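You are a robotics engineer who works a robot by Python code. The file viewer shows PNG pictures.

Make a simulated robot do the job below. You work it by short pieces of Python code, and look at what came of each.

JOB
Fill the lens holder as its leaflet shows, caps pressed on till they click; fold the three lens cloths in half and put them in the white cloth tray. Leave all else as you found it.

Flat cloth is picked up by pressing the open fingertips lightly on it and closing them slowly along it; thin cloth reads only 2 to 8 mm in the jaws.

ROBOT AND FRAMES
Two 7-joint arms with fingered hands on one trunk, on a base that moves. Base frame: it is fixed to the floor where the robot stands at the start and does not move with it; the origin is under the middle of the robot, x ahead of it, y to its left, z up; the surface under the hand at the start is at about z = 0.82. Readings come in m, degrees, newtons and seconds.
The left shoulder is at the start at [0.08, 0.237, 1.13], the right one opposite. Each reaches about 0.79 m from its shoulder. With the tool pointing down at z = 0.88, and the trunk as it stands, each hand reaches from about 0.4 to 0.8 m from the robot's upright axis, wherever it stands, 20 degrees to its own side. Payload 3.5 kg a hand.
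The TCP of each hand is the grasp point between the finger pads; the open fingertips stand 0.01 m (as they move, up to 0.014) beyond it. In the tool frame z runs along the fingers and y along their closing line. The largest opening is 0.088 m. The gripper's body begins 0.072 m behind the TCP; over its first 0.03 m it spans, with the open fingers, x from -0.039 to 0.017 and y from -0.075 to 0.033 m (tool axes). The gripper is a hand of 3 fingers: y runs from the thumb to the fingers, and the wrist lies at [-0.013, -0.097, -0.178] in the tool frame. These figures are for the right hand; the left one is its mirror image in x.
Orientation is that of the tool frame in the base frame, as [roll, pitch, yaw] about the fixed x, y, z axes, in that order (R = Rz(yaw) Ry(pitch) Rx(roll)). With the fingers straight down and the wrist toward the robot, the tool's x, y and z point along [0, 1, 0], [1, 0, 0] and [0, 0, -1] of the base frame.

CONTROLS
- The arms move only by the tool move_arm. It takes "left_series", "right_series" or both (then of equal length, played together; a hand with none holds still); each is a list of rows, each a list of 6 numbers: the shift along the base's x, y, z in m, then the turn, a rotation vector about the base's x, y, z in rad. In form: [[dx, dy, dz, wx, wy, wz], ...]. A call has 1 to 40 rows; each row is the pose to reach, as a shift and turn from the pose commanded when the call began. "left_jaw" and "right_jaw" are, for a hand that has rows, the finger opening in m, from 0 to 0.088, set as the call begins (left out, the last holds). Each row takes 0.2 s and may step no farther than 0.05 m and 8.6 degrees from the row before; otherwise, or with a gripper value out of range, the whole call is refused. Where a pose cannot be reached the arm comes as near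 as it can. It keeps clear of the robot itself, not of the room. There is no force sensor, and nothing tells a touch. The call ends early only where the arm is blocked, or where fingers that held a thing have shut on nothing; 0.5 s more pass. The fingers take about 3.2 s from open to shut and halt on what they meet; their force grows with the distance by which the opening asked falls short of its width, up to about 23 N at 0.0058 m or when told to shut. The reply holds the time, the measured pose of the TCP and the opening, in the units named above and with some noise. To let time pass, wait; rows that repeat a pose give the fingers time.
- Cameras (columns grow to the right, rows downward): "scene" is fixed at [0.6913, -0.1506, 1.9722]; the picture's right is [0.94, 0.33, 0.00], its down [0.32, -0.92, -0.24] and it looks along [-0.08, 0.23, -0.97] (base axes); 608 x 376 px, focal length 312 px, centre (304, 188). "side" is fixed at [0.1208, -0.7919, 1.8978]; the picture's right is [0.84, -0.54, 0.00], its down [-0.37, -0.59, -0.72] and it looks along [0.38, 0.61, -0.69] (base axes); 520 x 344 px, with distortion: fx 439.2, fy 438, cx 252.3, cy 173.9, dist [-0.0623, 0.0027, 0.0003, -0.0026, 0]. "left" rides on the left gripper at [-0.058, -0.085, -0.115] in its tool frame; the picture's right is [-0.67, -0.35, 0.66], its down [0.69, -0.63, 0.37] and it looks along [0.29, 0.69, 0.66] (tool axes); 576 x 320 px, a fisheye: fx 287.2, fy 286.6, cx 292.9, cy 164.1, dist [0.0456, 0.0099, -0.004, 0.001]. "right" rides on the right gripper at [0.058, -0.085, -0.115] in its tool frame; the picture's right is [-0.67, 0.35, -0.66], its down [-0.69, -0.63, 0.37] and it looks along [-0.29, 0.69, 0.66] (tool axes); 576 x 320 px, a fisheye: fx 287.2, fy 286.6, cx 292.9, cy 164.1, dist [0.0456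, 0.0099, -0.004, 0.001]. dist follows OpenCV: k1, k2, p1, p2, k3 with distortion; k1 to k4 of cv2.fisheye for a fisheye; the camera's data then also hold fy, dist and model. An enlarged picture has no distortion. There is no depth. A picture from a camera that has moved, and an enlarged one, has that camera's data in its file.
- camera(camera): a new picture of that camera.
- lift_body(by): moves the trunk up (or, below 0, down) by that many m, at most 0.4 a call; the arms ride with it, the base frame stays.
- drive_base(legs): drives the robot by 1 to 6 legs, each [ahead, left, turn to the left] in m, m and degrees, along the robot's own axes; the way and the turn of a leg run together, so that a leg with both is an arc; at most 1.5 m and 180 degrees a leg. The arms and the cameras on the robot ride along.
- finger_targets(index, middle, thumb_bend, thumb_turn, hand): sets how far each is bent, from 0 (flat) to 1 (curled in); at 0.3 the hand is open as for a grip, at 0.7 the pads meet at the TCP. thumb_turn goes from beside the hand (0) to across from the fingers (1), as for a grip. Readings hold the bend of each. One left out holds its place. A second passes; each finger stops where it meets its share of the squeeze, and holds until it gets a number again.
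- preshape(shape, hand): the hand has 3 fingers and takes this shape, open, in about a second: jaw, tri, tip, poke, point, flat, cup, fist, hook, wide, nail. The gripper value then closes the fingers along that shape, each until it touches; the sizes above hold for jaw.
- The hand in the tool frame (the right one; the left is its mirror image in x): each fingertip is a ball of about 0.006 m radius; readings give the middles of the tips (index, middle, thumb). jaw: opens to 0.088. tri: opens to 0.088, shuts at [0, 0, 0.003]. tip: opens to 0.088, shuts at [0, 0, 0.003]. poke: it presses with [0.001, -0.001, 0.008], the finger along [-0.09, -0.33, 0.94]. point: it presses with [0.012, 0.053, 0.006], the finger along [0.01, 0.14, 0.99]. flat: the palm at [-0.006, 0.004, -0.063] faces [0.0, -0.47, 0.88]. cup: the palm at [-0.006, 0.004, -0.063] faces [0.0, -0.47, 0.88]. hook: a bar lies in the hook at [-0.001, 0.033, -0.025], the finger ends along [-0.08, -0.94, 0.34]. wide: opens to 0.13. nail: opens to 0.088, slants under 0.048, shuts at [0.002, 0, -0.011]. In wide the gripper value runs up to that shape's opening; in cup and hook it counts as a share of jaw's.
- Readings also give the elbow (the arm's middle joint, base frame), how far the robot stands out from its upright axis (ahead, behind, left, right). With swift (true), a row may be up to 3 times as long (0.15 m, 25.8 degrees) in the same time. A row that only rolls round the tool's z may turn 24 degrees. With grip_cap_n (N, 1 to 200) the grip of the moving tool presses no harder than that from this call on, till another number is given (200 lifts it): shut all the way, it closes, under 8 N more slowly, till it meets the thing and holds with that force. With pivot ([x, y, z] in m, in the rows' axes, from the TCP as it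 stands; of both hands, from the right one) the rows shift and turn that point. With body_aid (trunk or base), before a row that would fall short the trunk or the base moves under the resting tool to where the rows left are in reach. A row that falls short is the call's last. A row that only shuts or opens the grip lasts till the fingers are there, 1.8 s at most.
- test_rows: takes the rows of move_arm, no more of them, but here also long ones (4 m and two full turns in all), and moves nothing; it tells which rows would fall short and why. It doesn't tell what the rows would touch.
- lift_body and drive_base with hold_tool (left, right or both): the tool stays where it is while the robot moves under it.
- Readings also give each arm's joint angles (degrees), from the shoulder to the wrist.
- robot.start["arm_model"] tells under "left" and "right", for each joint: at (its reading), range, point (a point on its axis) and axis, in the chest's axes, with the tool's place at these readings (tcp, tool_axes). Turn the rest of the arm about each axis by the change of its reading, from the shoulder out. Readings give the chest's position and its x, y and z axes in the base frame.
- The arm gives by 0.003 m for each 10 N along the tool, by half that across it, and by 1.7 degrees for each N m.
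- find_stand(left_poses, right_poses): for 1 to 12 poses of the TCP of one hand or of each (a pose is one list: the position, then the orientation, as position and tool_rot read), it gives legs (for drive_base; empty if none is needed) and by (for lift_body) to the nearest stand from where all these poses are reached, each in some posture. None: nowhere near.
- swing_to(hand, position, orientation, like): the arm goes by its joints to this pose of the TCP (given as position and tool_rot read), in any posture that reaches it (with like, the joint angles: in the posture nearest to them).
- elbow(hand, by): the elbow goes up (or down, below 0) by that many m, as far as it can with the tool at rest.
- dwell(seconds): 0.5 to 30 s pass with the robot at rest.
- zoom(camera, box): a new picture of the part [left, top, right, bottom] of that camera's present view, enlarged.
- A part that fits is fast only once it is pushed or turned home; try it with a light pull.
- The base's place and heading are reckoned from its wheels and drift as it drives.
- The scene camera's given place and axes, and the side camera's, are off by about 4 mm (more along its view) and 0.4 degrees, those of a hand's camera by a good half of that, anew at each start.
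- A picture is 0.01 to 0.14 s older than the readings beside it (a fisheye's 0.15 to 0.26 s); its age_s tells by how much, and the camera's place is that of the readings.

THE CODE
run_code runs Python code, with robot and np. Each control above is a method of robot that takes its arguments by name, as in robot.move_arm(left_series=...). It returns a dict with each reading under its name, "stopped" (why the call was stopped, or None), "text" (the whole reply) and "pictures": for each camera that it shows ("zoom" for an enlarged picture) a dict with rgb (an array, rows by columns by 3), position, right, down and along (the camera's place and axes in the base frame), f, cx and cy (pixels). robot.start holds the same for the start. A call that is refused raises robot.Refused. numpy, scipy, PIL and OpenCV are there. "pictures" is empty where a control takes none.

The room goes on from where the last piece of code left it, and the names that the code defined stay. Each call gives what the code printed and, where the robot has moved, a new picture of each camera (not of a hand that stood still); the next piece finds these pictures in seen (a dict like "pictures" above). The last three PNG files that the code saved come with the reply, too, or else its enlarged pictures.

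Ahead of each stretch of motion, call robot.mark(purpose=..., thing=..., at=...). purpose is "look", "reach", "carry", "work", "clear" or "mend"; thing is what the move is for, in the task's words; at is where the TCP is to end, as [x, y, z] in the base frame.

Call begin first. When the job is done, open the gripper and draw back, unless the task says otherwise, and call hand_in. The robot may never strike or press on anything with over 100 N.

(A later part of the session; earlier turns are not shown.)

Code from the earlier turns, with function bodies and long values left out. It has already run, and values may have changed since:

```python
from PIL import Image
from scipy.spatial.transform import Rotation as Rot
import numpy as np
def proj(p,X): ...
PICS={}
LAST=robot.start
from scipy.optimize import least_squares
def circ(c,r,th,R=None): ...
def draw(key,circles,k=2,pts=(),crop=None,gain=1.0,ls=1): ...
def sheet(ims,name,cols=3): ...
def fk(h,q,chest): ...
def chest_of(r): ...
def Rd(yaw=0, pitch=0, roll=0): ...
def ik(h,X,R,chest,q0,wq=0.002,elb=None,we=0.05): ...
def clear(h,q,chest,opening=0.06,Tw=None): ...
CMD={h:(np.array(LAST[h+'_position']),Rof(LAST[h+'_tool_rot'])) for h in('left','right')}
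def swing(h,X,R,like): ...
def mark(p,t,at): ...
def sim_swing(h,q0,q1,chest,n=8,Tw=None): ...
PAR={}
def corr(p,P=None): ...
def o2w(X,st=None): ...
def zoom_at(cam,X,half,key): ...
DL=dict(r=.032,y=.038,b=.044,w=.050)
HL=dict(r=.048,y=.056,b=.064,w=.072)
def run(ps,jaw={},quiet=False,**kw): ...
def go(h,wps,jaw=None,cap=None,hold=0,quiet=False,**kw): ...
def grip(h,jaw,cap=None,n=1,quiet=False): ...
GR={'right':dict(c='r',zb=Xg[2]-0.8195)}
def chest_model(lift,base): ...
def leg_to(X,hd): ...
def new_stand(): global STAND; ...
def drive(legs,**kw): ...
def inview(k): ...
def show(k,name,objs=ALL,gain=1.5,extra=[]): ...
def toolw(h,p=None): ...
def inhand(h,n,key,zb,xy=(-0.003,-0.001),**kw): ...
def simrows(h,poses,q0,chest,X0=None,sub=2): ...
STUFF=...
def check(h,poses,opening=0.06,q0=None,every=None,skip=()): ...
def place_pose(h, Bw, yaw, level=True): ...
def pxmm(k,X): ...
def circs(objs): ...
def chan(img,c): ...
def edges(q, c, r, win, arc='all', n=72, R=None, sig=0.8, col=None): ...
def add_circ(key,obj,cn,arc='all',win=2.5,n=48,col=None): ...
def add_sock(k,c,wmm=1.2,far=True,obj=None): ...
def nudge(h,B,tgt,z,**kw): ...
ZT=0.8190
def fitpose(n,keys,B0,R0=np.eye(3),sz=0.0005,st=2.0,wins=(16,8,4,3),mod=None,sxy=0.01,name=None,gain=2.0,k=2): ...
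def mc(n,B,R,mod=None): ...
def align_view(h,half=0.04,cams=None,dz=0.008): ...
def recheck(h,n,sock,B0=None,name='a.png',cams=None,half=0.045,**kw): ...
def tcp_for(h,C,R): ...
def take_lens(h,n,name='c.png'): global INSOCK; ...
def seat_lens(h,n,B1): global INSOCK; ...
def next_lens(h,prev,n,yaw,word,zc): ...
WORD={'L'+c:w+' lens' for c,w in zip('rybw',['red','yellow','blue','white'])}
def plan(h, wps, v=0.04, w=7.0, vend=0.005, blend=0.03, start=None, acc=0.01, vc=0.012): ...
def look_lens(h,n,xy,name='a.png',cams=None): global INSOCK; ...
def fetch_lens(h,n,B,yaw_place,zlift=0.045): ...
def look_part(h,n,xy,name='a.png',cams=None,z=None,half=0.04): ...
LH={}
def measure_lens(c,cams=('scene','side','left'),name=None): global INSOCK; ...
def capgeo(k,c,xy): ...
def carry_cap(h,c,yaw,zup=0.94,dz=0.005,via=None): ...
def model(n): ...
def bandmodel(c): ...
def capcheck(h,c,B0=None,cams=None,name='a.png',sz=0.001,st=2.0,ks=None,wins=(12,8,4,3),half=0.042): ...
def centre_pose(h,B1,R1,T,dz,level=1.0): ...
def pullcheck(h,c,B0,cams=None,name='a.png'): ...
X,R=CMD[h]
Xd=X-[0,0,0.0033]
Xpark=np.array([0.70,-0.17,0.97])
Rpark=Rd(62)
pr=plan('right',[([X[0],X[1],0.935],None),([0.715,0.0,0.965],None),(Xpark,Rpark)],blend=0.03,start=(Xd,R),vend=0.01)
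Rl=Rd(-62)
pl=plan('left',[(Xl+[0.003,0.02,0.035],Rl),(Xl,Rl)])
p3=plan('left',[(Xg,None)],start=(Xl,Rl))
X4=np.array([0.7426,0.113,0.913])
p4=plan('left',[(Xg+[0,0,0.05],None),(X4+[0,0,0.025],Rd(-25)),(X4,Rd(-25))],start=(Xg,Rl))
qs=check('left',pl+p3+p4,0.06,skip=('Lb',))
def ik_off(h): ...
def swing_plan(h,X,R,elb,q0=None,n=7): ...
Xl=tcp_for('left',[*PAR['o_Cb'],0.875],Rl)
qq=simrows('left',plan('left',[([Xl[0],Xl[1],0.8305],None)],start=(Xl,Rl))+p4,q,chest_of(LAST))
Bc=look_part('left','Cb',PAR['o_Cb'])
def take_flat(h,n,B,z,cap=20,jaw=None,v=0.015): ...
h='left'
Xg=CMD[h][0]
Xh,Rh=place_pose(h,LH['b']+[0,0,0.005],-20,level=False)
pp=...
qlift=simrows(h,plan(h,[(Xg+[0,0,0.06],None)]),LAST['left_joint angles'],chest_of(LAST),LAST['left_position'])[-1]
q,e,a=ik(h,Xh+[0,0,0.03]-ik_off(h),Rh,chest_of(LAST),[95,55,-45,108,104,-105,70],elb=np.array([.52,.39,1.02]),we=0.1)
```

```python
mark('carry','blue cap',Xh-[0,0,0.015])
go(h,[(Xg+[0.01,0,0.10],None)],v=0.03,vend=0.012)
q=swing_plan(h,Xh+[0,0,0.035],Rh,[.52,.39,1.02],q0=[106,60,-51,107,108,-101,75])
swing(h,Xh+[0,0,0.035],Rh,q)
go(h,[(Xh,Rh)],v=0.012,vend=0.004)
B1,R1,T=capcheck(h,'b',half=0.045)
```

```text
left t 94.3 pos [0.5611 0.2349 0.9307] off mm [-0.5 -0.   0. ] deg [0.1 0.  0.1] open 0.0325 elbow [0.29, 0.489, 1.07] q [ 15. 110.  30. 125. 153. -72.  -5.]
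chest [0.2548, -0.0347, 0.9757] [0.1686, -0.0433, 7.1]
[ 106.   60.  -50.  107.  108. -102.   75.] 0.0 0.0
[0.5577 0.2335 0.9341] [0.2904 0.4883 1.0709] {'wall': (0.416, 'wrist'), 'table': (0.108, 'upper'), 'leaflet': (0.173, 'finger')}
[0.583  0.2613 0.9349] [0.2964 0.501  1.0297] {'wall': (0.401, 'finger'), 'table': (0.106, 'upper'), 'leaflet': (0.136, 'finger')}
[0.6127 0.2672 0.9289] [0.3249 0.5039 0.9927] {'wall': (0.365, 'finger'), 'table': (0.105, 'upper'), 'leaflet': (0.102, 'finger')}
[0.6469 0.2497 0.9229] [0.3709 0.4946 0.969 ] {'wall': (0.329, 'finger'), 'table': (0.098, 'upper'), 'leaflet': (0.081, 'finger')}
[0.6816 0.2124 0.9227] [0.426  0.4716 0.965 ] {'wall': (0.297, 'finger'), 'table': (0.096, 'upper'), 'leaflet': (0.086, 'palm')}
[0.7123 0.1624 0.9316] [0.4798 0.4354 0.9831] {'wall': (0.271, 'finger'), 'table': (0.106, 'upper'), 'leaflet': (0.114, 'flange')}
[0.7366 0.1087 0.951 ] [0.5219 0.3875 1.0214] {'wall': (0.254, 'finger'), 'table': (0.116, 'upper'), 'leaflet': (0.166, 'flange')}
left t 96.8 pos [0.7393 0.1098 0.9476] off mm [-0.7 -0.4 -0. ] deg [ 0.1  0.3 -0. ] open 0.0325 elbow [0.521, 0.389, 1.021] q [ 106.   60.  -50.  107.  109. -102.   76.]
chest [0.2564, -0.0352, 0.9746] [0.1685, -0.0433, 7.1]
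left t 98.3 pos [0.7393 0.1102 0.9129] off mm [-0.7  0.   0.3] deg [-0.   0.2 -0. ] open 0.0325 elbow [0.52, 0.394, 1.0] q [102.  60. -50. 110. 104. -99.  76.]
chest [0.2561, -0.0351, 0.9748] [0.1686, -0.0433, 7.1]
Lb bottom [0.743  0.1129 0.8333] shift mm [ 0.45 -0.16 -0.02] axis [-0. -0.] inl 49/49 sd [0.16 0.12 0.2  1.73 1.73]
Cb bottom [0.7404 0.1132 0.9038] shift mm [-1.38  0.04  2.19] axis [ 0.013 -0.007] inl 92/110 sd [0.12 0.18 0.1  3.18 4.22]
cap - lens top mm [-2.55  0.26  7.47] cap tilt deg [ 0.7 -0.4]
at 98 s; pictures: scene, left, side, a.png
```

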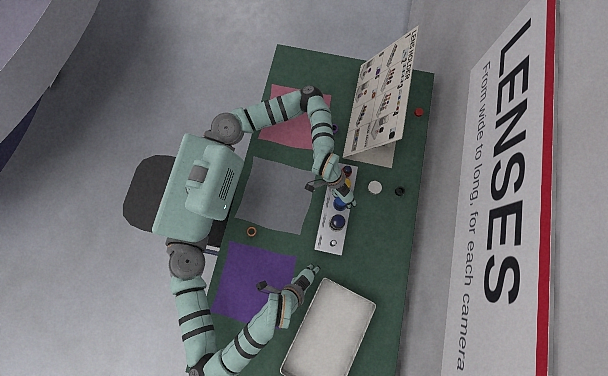

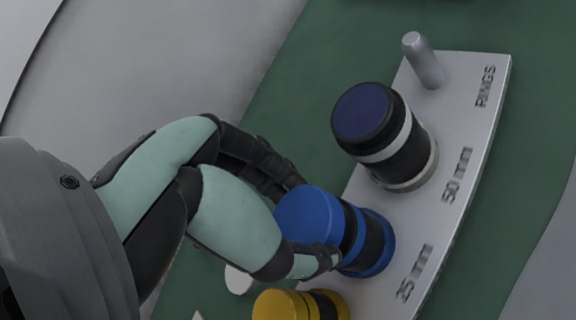

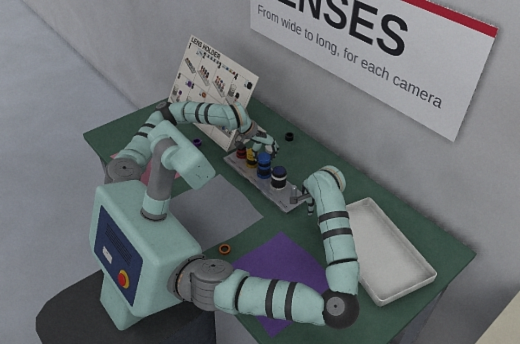

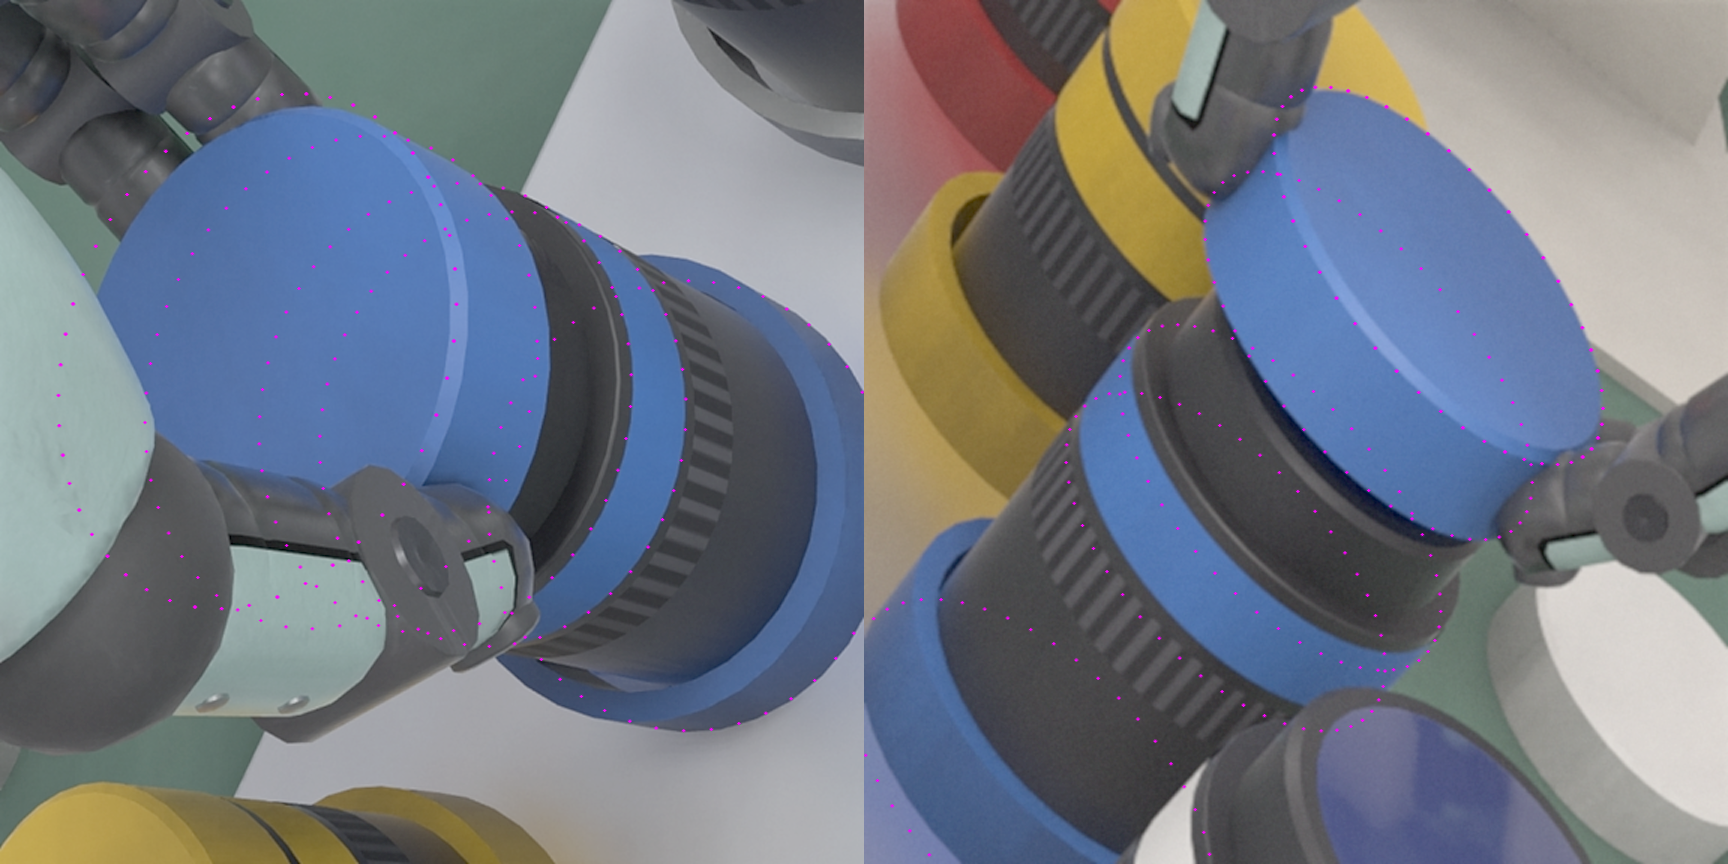

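```python
def register(k,c,top=None,wins=(3.0,1.5,0.8),sock=True):
    # shift this picture's camera sideways so that the lens (at its known place) fits
    B=(LH[c] if top is None else top)-[0,0,HL[c]]; q0=corr(PICS[k]); d=B+[0,0,HL[c]-.015]-q0['position']; d/=np.linalg.norm(d)
    e1=np.cross(d,[0,0,1.]); e1/=np.linalg.norm(e1); e2=np.cross(d,e1); x=np.zeros(2); s=pxmm(k,B)
    Q=lambda x:dict(q0,position=q0['position']+x[0]*e1+x[1]*e2)
    for w in wins:
        E=[(z,r)+edges(Q(x),B+[0,0,z],r,max(2.5,w*s),arc,col=col) for z,r,arc,col in bandmodel(c)]
        f=lambda x:np.concatenate([((proj(Q(x),circ(B+[0,0,z],r,th))-uv)*nn).sum(1)/s/0.15 for z,r,th,uv,nn in E if len(th)]+[x/0.002])
        o=least_squares(f,x,x_scale=.001,loss='cauchy',f_scale=max(1,w)); x=o.x
    print(k,'shift mm',np.round(x*1000,2),'inl %d/%d'%((abs(o.fun)<1.5).sum(),len(o.fun))); REG[k]=x[0]*e1+x[1]*e2+REG.get(k,0); PICS[k]['reg']=REG[k]
REG={}
_corr=corr
def corr(p,P=None):
    q=_corr(p,P)
    if 'reg' in p and P is None: q['position']=q['position']+p['reg']
    return q
def capcheck(h,c,B0=None,cams=None,name='a.png',sz=0.001,st=2.0,ks=None,wins=(16,10,5,3),half=0.045):
    if ks is None: ks,B,Ro=align_view(h,half,cams,dz=-0.012)
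    else:
        X,R=toolw(h); B=X+R@GR[h]['b']; Ro=Rot.align_vectors([R@GR[h]['a']],[[0,0,1.]])[0].as_matrix()
    for k in ks: register(k,c)
    B1,R1=fitpose('C'+c,ks,B if B0 is None else B0,Ro,sz=sz,st=st,wins=wins); T=LH[c]
    print('cap - lens top mm',np.round((B1-T)*1000,2),'cap tilt deg',np.round(np.degrees(R1[:2,2]),1))
    sheet([draw(k,mc('C'+c,B1,R1)+mc('L'+c,T-[0,0,HL[c]],np.eye(3),bandmodel(c)),gain=1.6,k=1.2) for k in ks],name,len(ks)); return B1,R1,T
zoom_at('side',LH['b'],0.04,'side_98.3')
B1,R1,T=capcheck(h,'b',ks=['left_98.3','right_98.3','side_98.3'])
```

```text
left_98.3 shift mm [-0.28  0.33] inl 49/51
right_98.3 shift mm [-0.22  2.27] inl 35/57
side_98.3 shift mm [0.08 0.35] inl 45/62
Cb bottom [0.7403 0.1138 0.9009] shift mm [-1.53  0.61 -0.75] axis [0.019 0.   ] inl 202/237 sd [0.08 0.09 0.09 3.33 3.31]
cap - lens top mm [-2.27  0.65  4.52] cap tilt deg [1.1 0. ]
at 98 s; pictures: none, as the robot has not moved
```

View /workdir/runs/start0/a.png

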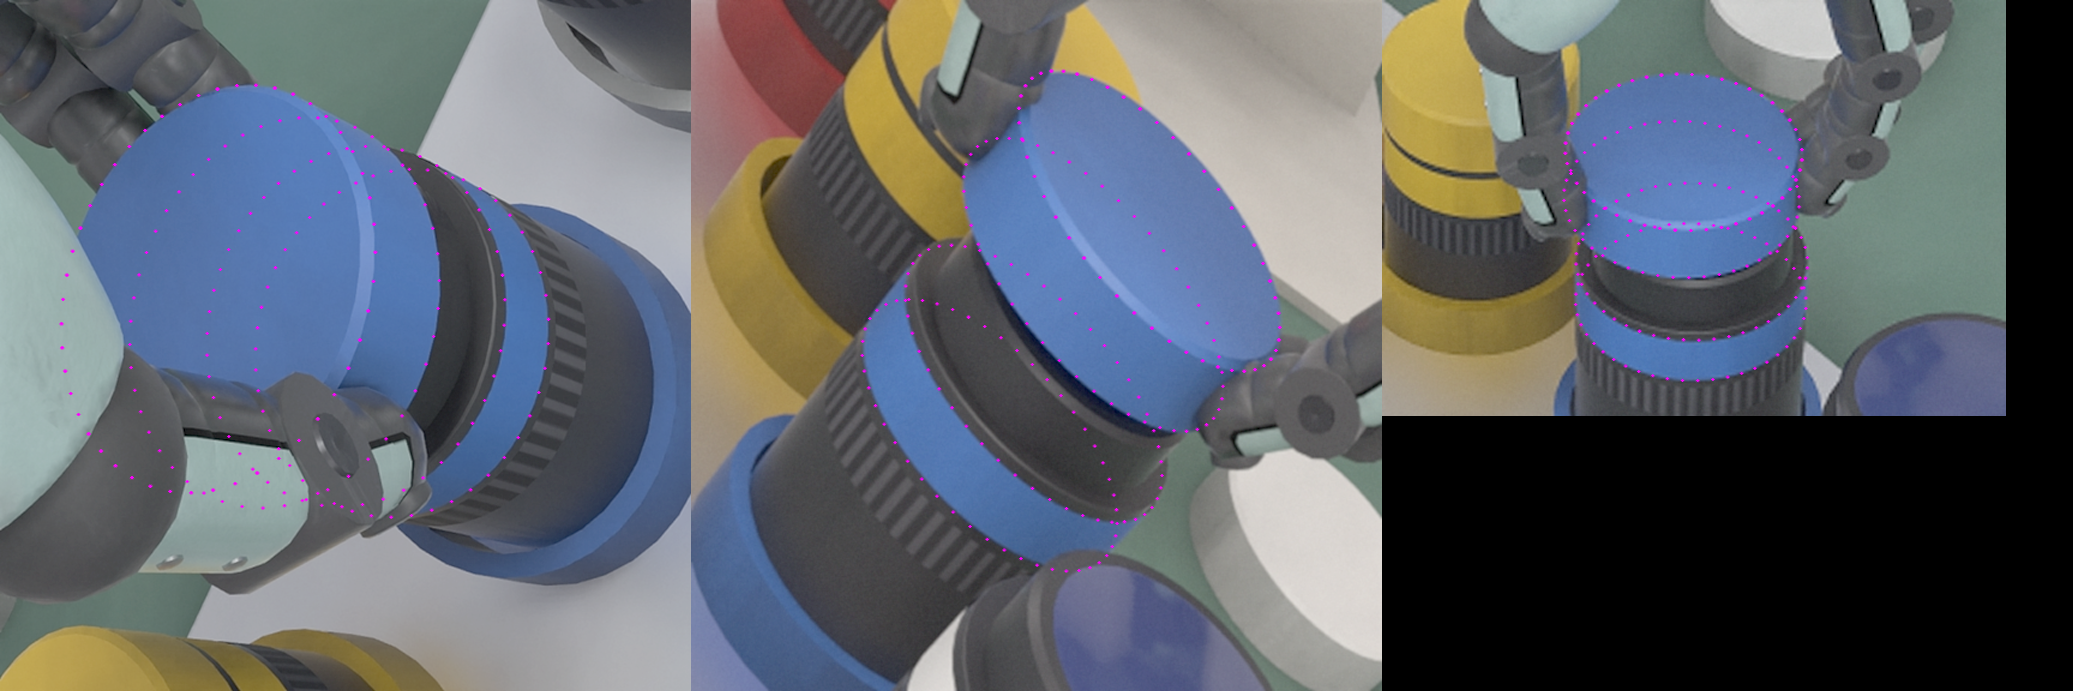

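```python
def press_cap(h,c,B1,R1,T,over=0.0185,cams=None):
    Xa,Ra=centre_pose(h,B1,R1,T,0.0012); Xb,_=centre_pose(h,B1,R1,T,-over)
    mark('work',WORD['C'+c],Xb)
    go(h,[(Xa,Ra),(Xb,Ra)],v=0.004,vend=0.002,blend=0.001,vc=0.002,hold=1); print(LAST[h+'_fingertips'])
    return capcheck(h,c,B0=T-[0,0,0.0097],sz=0.002,st=1.0,cams=cams,wins=(7,5,3))
C3=['left','right','side']
B2,R2,T=press_cap(h,'b',B1,R1,T,cams=C3)
```

```text
left t 100.0 pos [0.7415 0.1091 0.8965] off mm [-0.5 -0.4  6.9] deg [ 0.  -0.2 -0. ] open 0.0329 elbow [0.519, 0.396, 0.988] q [ 99.  60. -50. 111.  99. -97.  75.]
chest [0.254, -0.0358, 0.9753] [0.1686, -0.0433, 7.1]
[[-0.0041, 0.0207, 0.0029], [0.0094, 0.023, 0.0038], [0.0, -0.027, 0.0022]]
left_100.0 shift mm [-0.28  1.68] inl 27/42
right_100.0 shift mm [-0.4   2.04] inl 34/56
side_100.0 shift mm [-0.08  0.58] inl 37/58
Cb bottom [0.7423 0.113  0.8863] shift mm [-0.26 -0.14 -0.41] axis [ 0.001 -0.003] inl 193/218 sd [0.1  0.1  0.1  3.85 3.8 ]
cap - lens top mm [ -0.26  -0.14 -10.11] cap tilt deg [ 0.  -0.1]
at 100 s; pictures: scene, left, side
```

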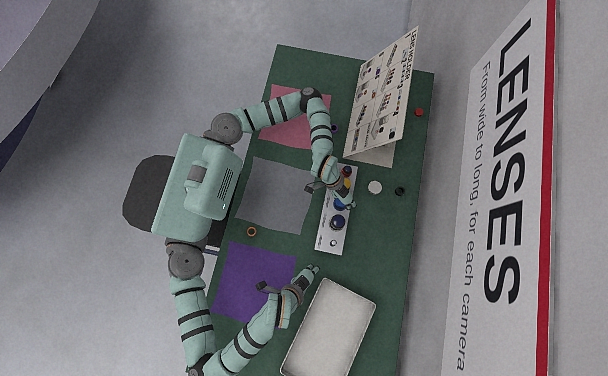

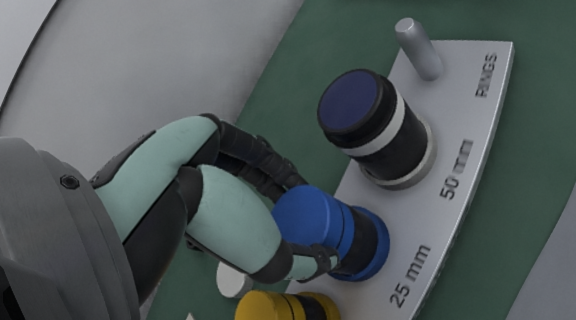

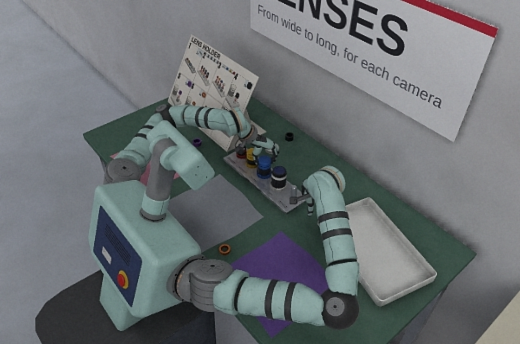

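```python
def pull_cap(h,c,B0,cams):
    Xp=CMD[h][0].copy(); z=LAST[h+'_position'][2]
    go(h,[([Xp[0],Xp[1],z+0.0035],None)],v=0.006)
    ks,B,Ro=align_view(h,0.045,cams,dz=-0.012); best=None
    ks2=[k for k in ks if PICS[k]['cam'] in(h,'side')]
    for dz in(0,0.0025): register(ks2[-1],c,top=LH[c]+[0,0,dz],wins=(1.5,0.8)); PICS[ks2[-1]].pop('reg'); REG.pop(ks2[-1])
    sheet([draw(k,mc('L'+c,LH[c]-[0,0,HL[c]],np.eye(3),bandmodel(c)),gain=1.6,k=1.1) for k in ks],'a.png',len(ks))
    return z
zseat=pull_cap(h,'b',B2,C3)
```

```text
left t 100.9 pos [0.7419 0.1096 0.8993] off mm [-0.1  0.1 -0.7] deg [ 0.1  0.1 -0. ] open 0.0329 elbow [0.519, 0.396, 0.991] q [100.  60. -50. 111. 100. -97.  76.]
chest [0.2565, -0.035, 0.9745] [0.1686, -0.0433, 7.1]
side_100.9 shift mm [-0.22  1.68] inl 54/60
side_100.9 shift mm [-0.23 -0.11] inl 55/60
at 101 s; pictures: scene, side, a.png
```

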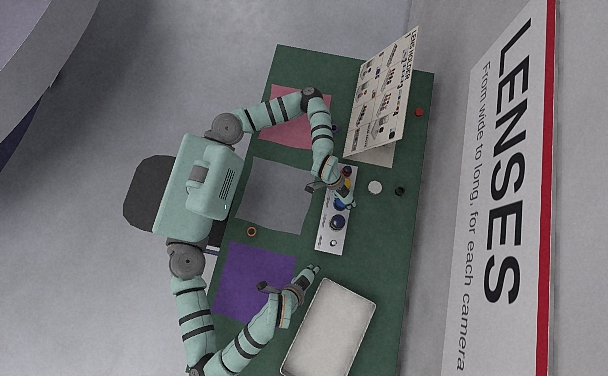

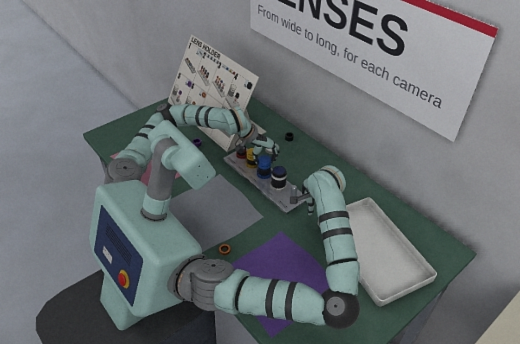

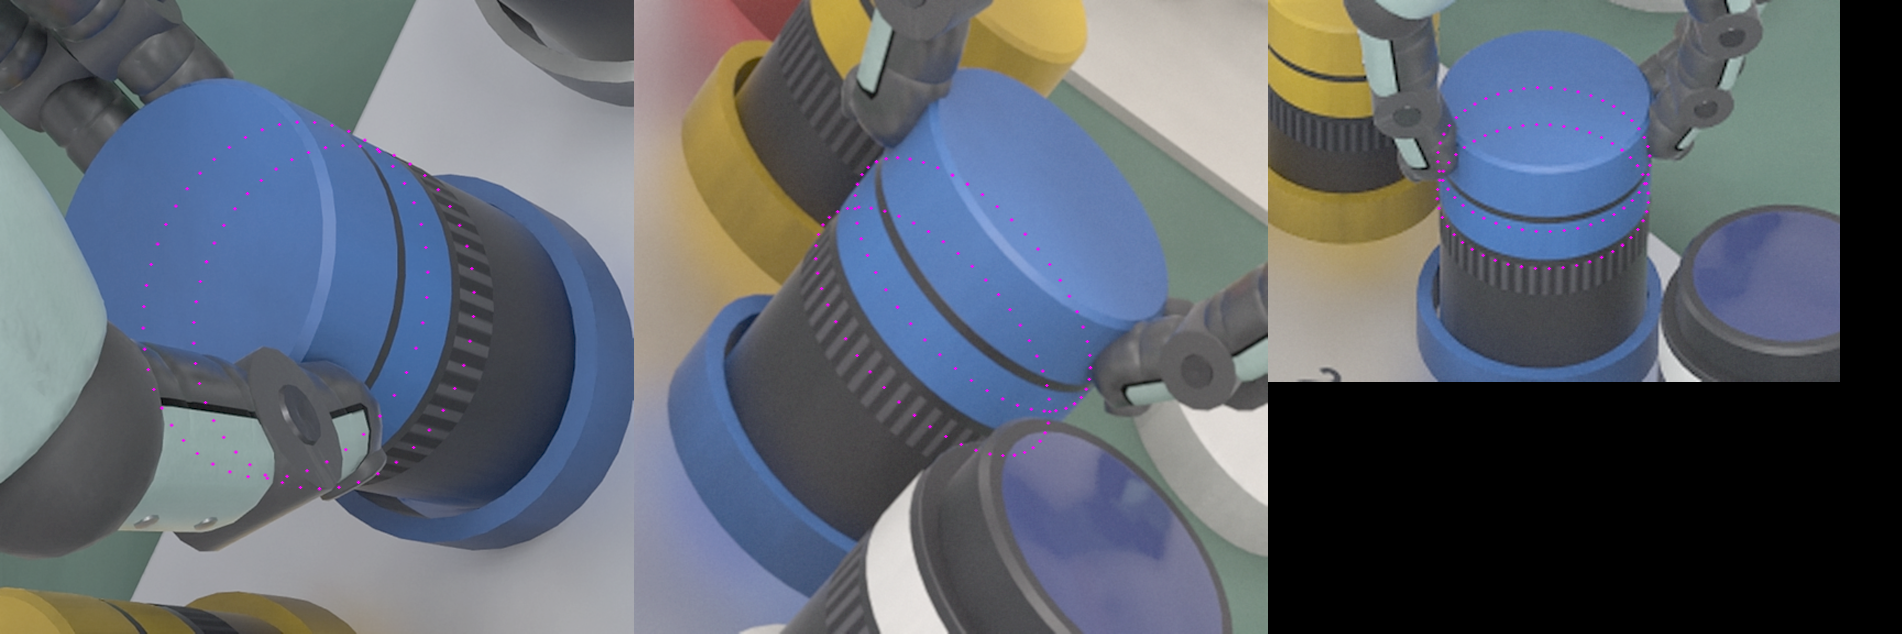

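```python
X,R=CMD[h]; Xd=X-[0,0,0.003]; STUFF['Lb']=(*PAR['o_Sb'],.0225,0.900)
Rn=Rd(25); Xn=tcp_for(h,[*PAR['o_Cw'],0.868],Rn)
p2=plan(h,[([X[0],X[1],0.937],None),([Xn[0],Xn[1]-0.005,0.925],Rn),(Xn,Rn)],blend=0.02,start=(Xd,R))
qs=check(h,p2+plan(h,[([Xn[0],Xn[1],0.8305],None)],start=(Xn,Rn)),0.07)
print({k:min(clear(h,q,chest_of(LAST),0.07,o2w)[k] for q in qs) for k in('leaflet',)})
```

```text
left 24 rows; end q [ 101.   55.  -64.   87.   87. -102.  103.] elbow [0.5358 0.3759 0.981 ] {'wall': (0.13, 'finger', 15), 'table': (0.057, 'palm', 23), 'leaflet': (0.051, 'wrist', 23), 'post': (0.112, 'finger', 0), 'Lr': (0.049, 'flange', 23), 'Ly': (0.031, 'flange', 23), 'Lb': (0.014, 'finger', 0), 'Lw': (0.029, 'finger', 0)}
   every row is in reach
{'leaflet': (0.051, 'wrist')}
at 101 s; pictures: scene, side
```

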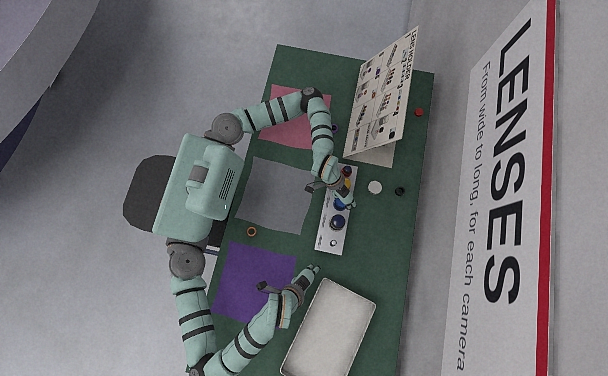

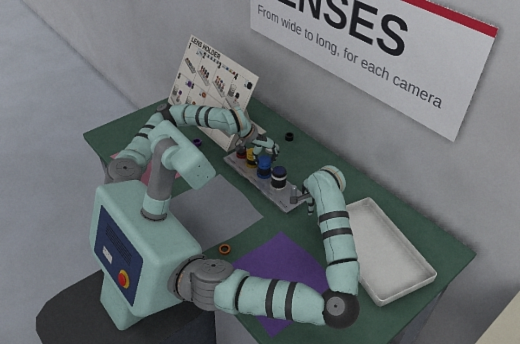

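```python
mark('work','blue cap',Xd); go(h,[(Xd,None)],v=0.004,quiet=True)
mark('clear','blue cap',Xd+[0,0,0.04]); grip(h,0.059,quiet=True)
mark('reach','white cap',[Xn[0],Xn[1],0.8305]); run({h:p2},{h:0.072})
Bc=look_part(h,'Cw',PAR['o_Cw'],half=0.045)
```

```text
left t 107.4 pos [0.8475 0.2178 0.8682] off mm [ 0.5 -0.2  0.2] deg [0.  0.2 0. ] open 0.0728 elbow [0.535, 0.373, 1.001] q [ 105.   56.  -63.   86.   91. -105.  103.]
chest [0.2564, -0.035, 0.9747] [0.1686, -0.0433, 7.1]
Cw bottom [0.8484 0.22   0.8187] shift mm [ 0.49  0.79 -0.29] axis [0. 0.] inl 60/88 sd [0.1  0.13 0.26 1.7  1.71]
in tool [0.0028 0.0006 0.0495]
at 107 s; pictures: scene, left, side, a.png
```

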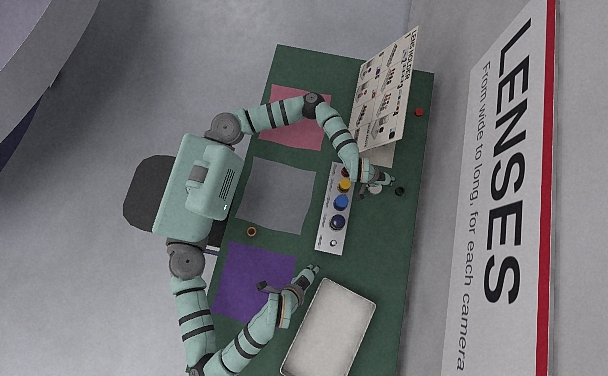

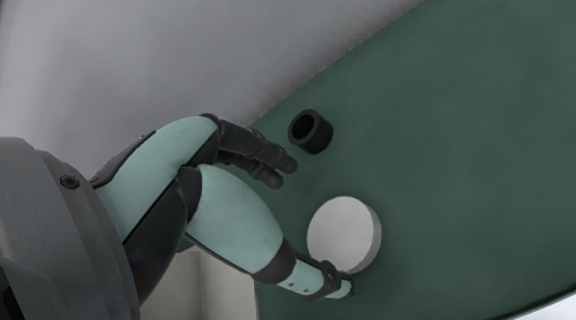

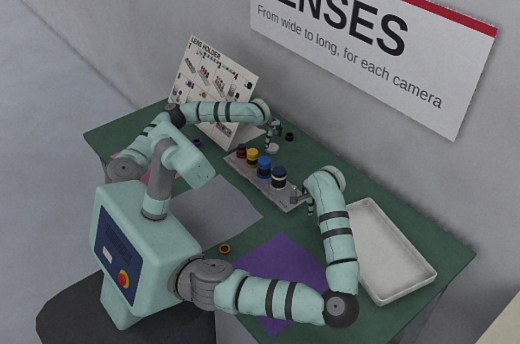

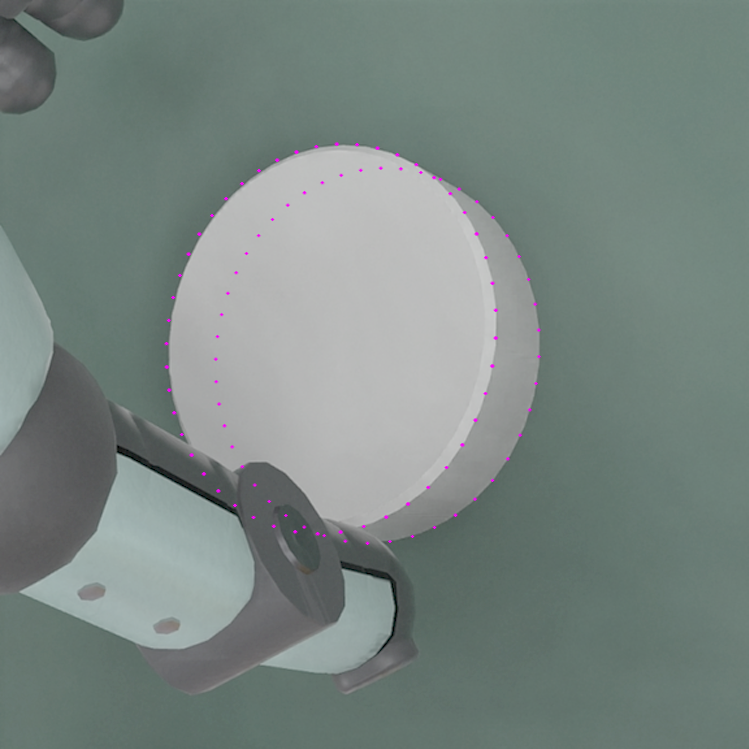

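```python
take_flat(h,'Cw',Bc,0.8305)
assert LAST['left_opening']>0.036
Xg=CMD[h][0]; Xh,Rh=place_pose(h,LH['w']+[0,0,0.005],-12,level=False)
pp=plan(h,[(Xg+[0,-0.005,0.05],None),([0.825,0.14,0.94],Rd(12)),([Xh[0],Xh[1],0.948],Rh),(Xh,Rh)],vend=0.004,blend=0.02); check(h,pp,0.054,skip=('Lw',))
mark('carry','white cap',Xh-[0,0,0.015]); run({h:pp})
Image.open('a.png').save('b.png')
def sheet(ims,name,cols=3):
    hh=max(i.shape[0] for i in ims); w=max(i.shape[1] for i in ims); rows=(len(ims)+cols-1)//cols
    S=np.zeros((rows*hh,cols*w,3),np.uint8)
    for i,m in enumerate(ims): S[(i//cols)*hh:(i//cols)*hh+m.shape[0],(i%cols)*w:(i%cols)*w+m.shape[1]]=m
    im=Image.fromarray(S); im.thumbnail((1900,1900),Image.LANCZOS); im.save(name)
B1,R1,T=capcheck(h,'w',cams=C3,half=0.048)
```

```text
left t 108.9 pos [0.8472 0.2188 0.8303] off mm [ 0.1 -0.3  0. ] deg [0.  0.2 0. ] open 0.0633 elbow [0.534, 0.377, 0.982] q [ 101.   55.  -64.   87.   87. -102.  103.]
chest [0.2564, -0.035, 0.9748] [0.1686, -0.0433, 7.1]
left t 110.6 pos [0.8473 0.2188 0.8305] off mm [ 0.2 -0.3  0.2] deg [0.  0.2 0. ] open 0.0403 elbow [0.534, 0.377, 0.982] q [ 101.   55.  -64.   87.   87. -102.  103.]
chest [0.2564, -0.035, 0.9747] [0.1686, -0.0433, 7.1]
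[[-0.0061, 0.0264, 0.0032], [0.0088, 0.0277, 0.0031], [0.0003, -0.0289, 0.0018]]
Cw bottom [0.8492 0.2218 0.8193] shift mm [0.91 2.27 0.07] axis [0.014 0.011] inl 58/62 sd [0.27 0.29 0.41 6.78 8.13]
in tool [ 3.1747  1.7784 11.2277] [ 0.0055  0.0138 -0.9999]
left 17 rows; end q [ 111.   47.  -58.  104.  102. -106.   94.] elbow [0.5597 0.3282 1.0211] {'wall': (0.135, 'finger', 0), 'table': (0.071, 'palm', 0), 'leaflet': (0.054, 'flange', 0), 'post': (0.059, 'finger', 16), 'Lr': (0.062, 'flange', 0), 'Ly': (0.044, 'flange', 0), 'Lb': (0.036, 'thumb', 7)}
   every row is in reach
left t 114.3 pos [0.7487 0.0369 0.9207] off mm [ 0.1 -0.8  0.1] deg [ 0.   0.1 -0.1] open 0.0395 elbow [0.557, 0.329, 1.023] q [ 111.   48.  -58.  104.  102. -106.   94.]
chest [0.2563, -0.0354, 0.9747] [0.1686, -0.0433, 7.1]
left_114.3 shift mm [-0.32  0.3 ] inl 30/56
right_114.3 shift mm [0.06 2.16] inl 41/62
side_114.3 shift mm [0.09 0.37] inl 50/62
Cw bottom [0.7515 0.0399 0.9084] shift mm [-1.2   0.84 -1.04] axis [ 0.044 -0.008] inl 78/110 sd [0.16 0.15 0.2  5.49 5.97]
cap - lens top mm [-1.15 -0.    4.06] cap tilt deg [ 2.5 -0.5]
at 114 s; pictures: scene, left, side, b.png, a.png
```

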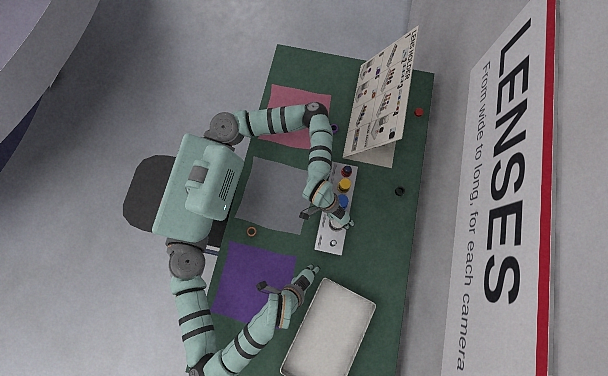

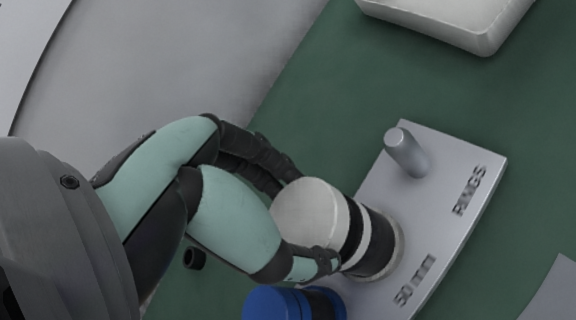

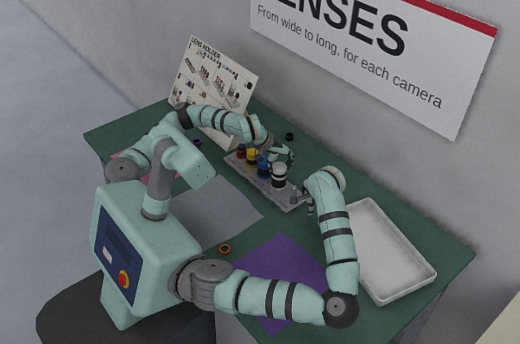

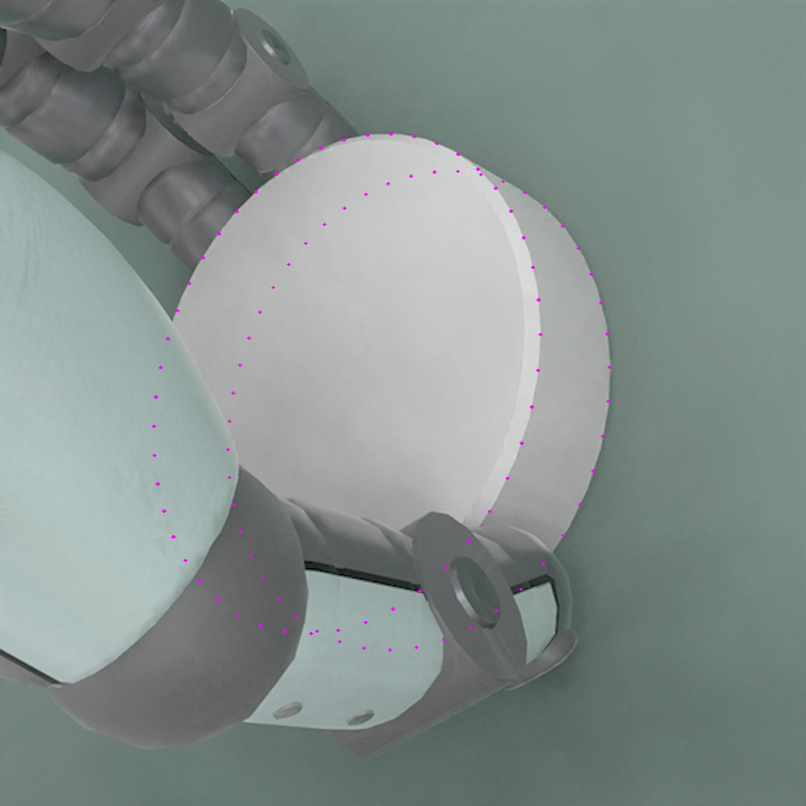

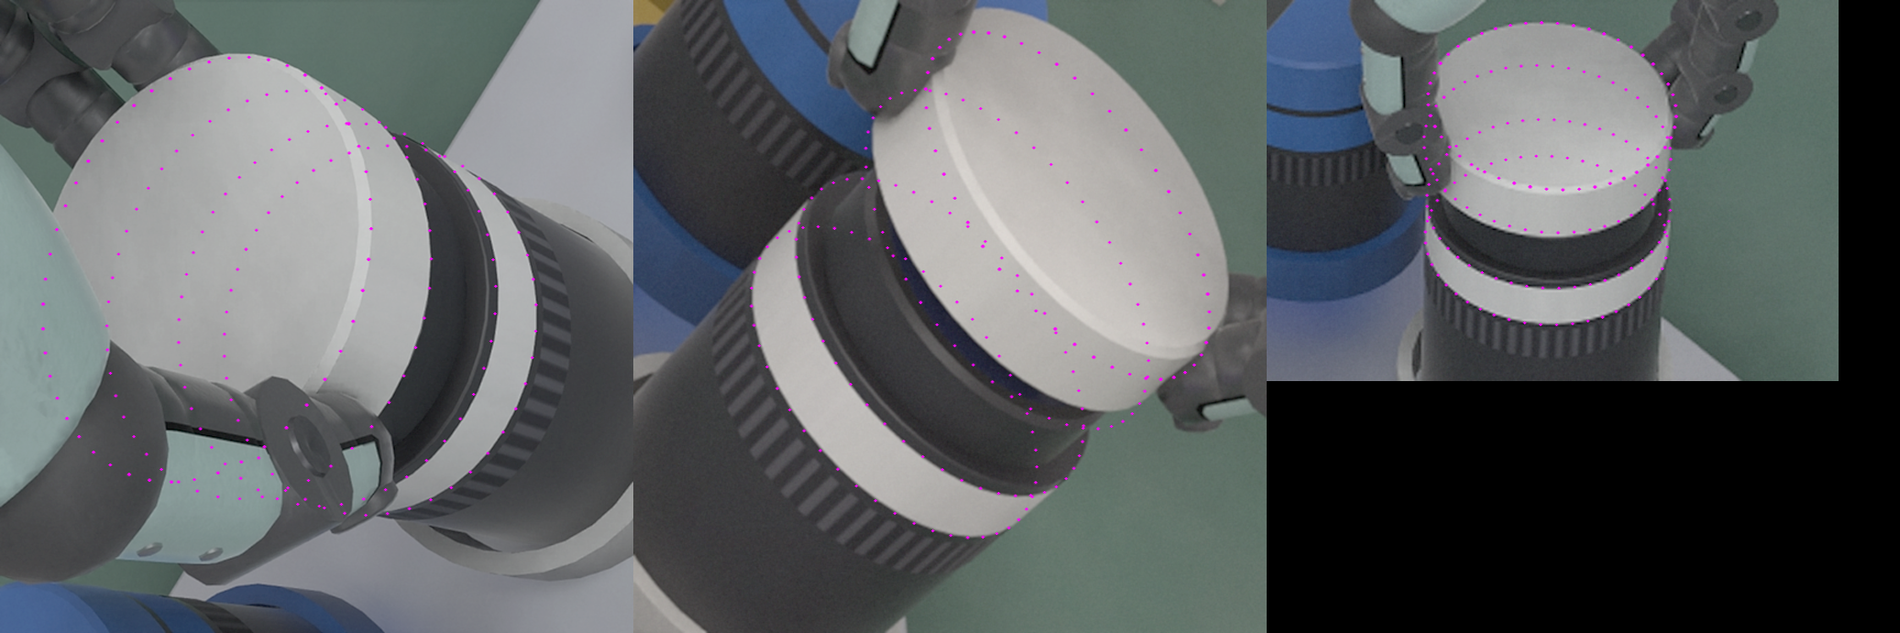

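```python
ks=['left_114.3','right_114.3','side_114.3']; rays=[]
for k in ks:
    q=corr(PICS[k]); d=B1-q['position']; print(k,'dist',np.linalg.norm(d).round(3),'elev',np.degrees(np.arcsin(-d[2]/np.linalg.norm(d))).round(1),'az',np.degrees(np.arctan2(d[1],d[0])).round(1),PICS[k]['reg']*1000)
    Bk,Rk_=fitpose('Cw',[k],LH['w']+[0,0,0.005],sz=0.0005,st=2,wins=(30,20,10,5,3)); rays.append((q['position'],Bk))
A=np.zeros((3,3));b=np.zeros(3)
for o,Bk in rays:
    v=(Bk-o)/np.linalg.norm(Bk-o); Mx=np.eye(3)-np.outer(v,v); A+=Mx; b+=Mx@o
Xt=np.linalg.solve(A,b); print((Xt-LH['w'])*1000,[np.linalg.norm(np.cross(Xt-o,(Bk-o)/np.linalg.norm(Bk-o))).round(5) for o,Bk in rays])
zoom_at('scene',LH['w'],0.04,'scene_114.3')
B1,R1=fitpose('Cw',ks,Xt,sz=0.003,st=2,wins=(10,5,3)); print((B1-LH['w'])*1000)
ims=[draw(k,mc('Cw',B1,R1)+mc('Lw',LH['w']-[0,0,HL['w']],np.eye(3),bandmodel('w')),gain=1.4,k=1.6) for k in ks+['scene_114.3']]
sheet(ims,'a.png',2)
```

```text
left_114.3 dist 0.168 elev 50.3 az 23.7 [-0.355   0.1968 -0.1796]
Cw bottom [0.7515 0.0397 0.9094] shift mm [-1.11 -0.14  0.07] axis [ 0.016 -0.013] inl 57/59 sd [0.37 0.13 0.4  8.74 6.85]
right_114.3 dist 0.339 elev 30.2 az 62.1 [-0.508  -1.0708 -1.8089]
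Cw bottom [0.7533 0.0442 0.9097] shift mm [0.64 4.36 0.32] axis [-0.006 -0.056] inl 47/71 sd [0.41 0.73 0.44 5.32 5.7 ]
side_114.3 dist 1.435 elev 43.4 az 52.9 [-0.0818 -0.2628 -0.2684]
Cw bottom [0.7501 0.0389 0.9094] shift mm [-2.5  -0.99  0.05] axis [ 0.013 -0.018] inl 80/84 sd [0.35 0.44 0.5  5.36 6.23]
[-3.1924 -1.7448  8.0367] [np.float64(0.00064), np.float64(0.00131), np.float64(0.00148)]
Cw bottom [0.7494 0.0393 0.9119] shift mm [-0.03  1.14 -0.46] axis [ 0.048 -0.007] inl 95/130 sd [0.12 0.12 0.14 5.34 4.23]
[-3.2263 -0.6019  7.5786]
at 114 s; pictures: a.png
```

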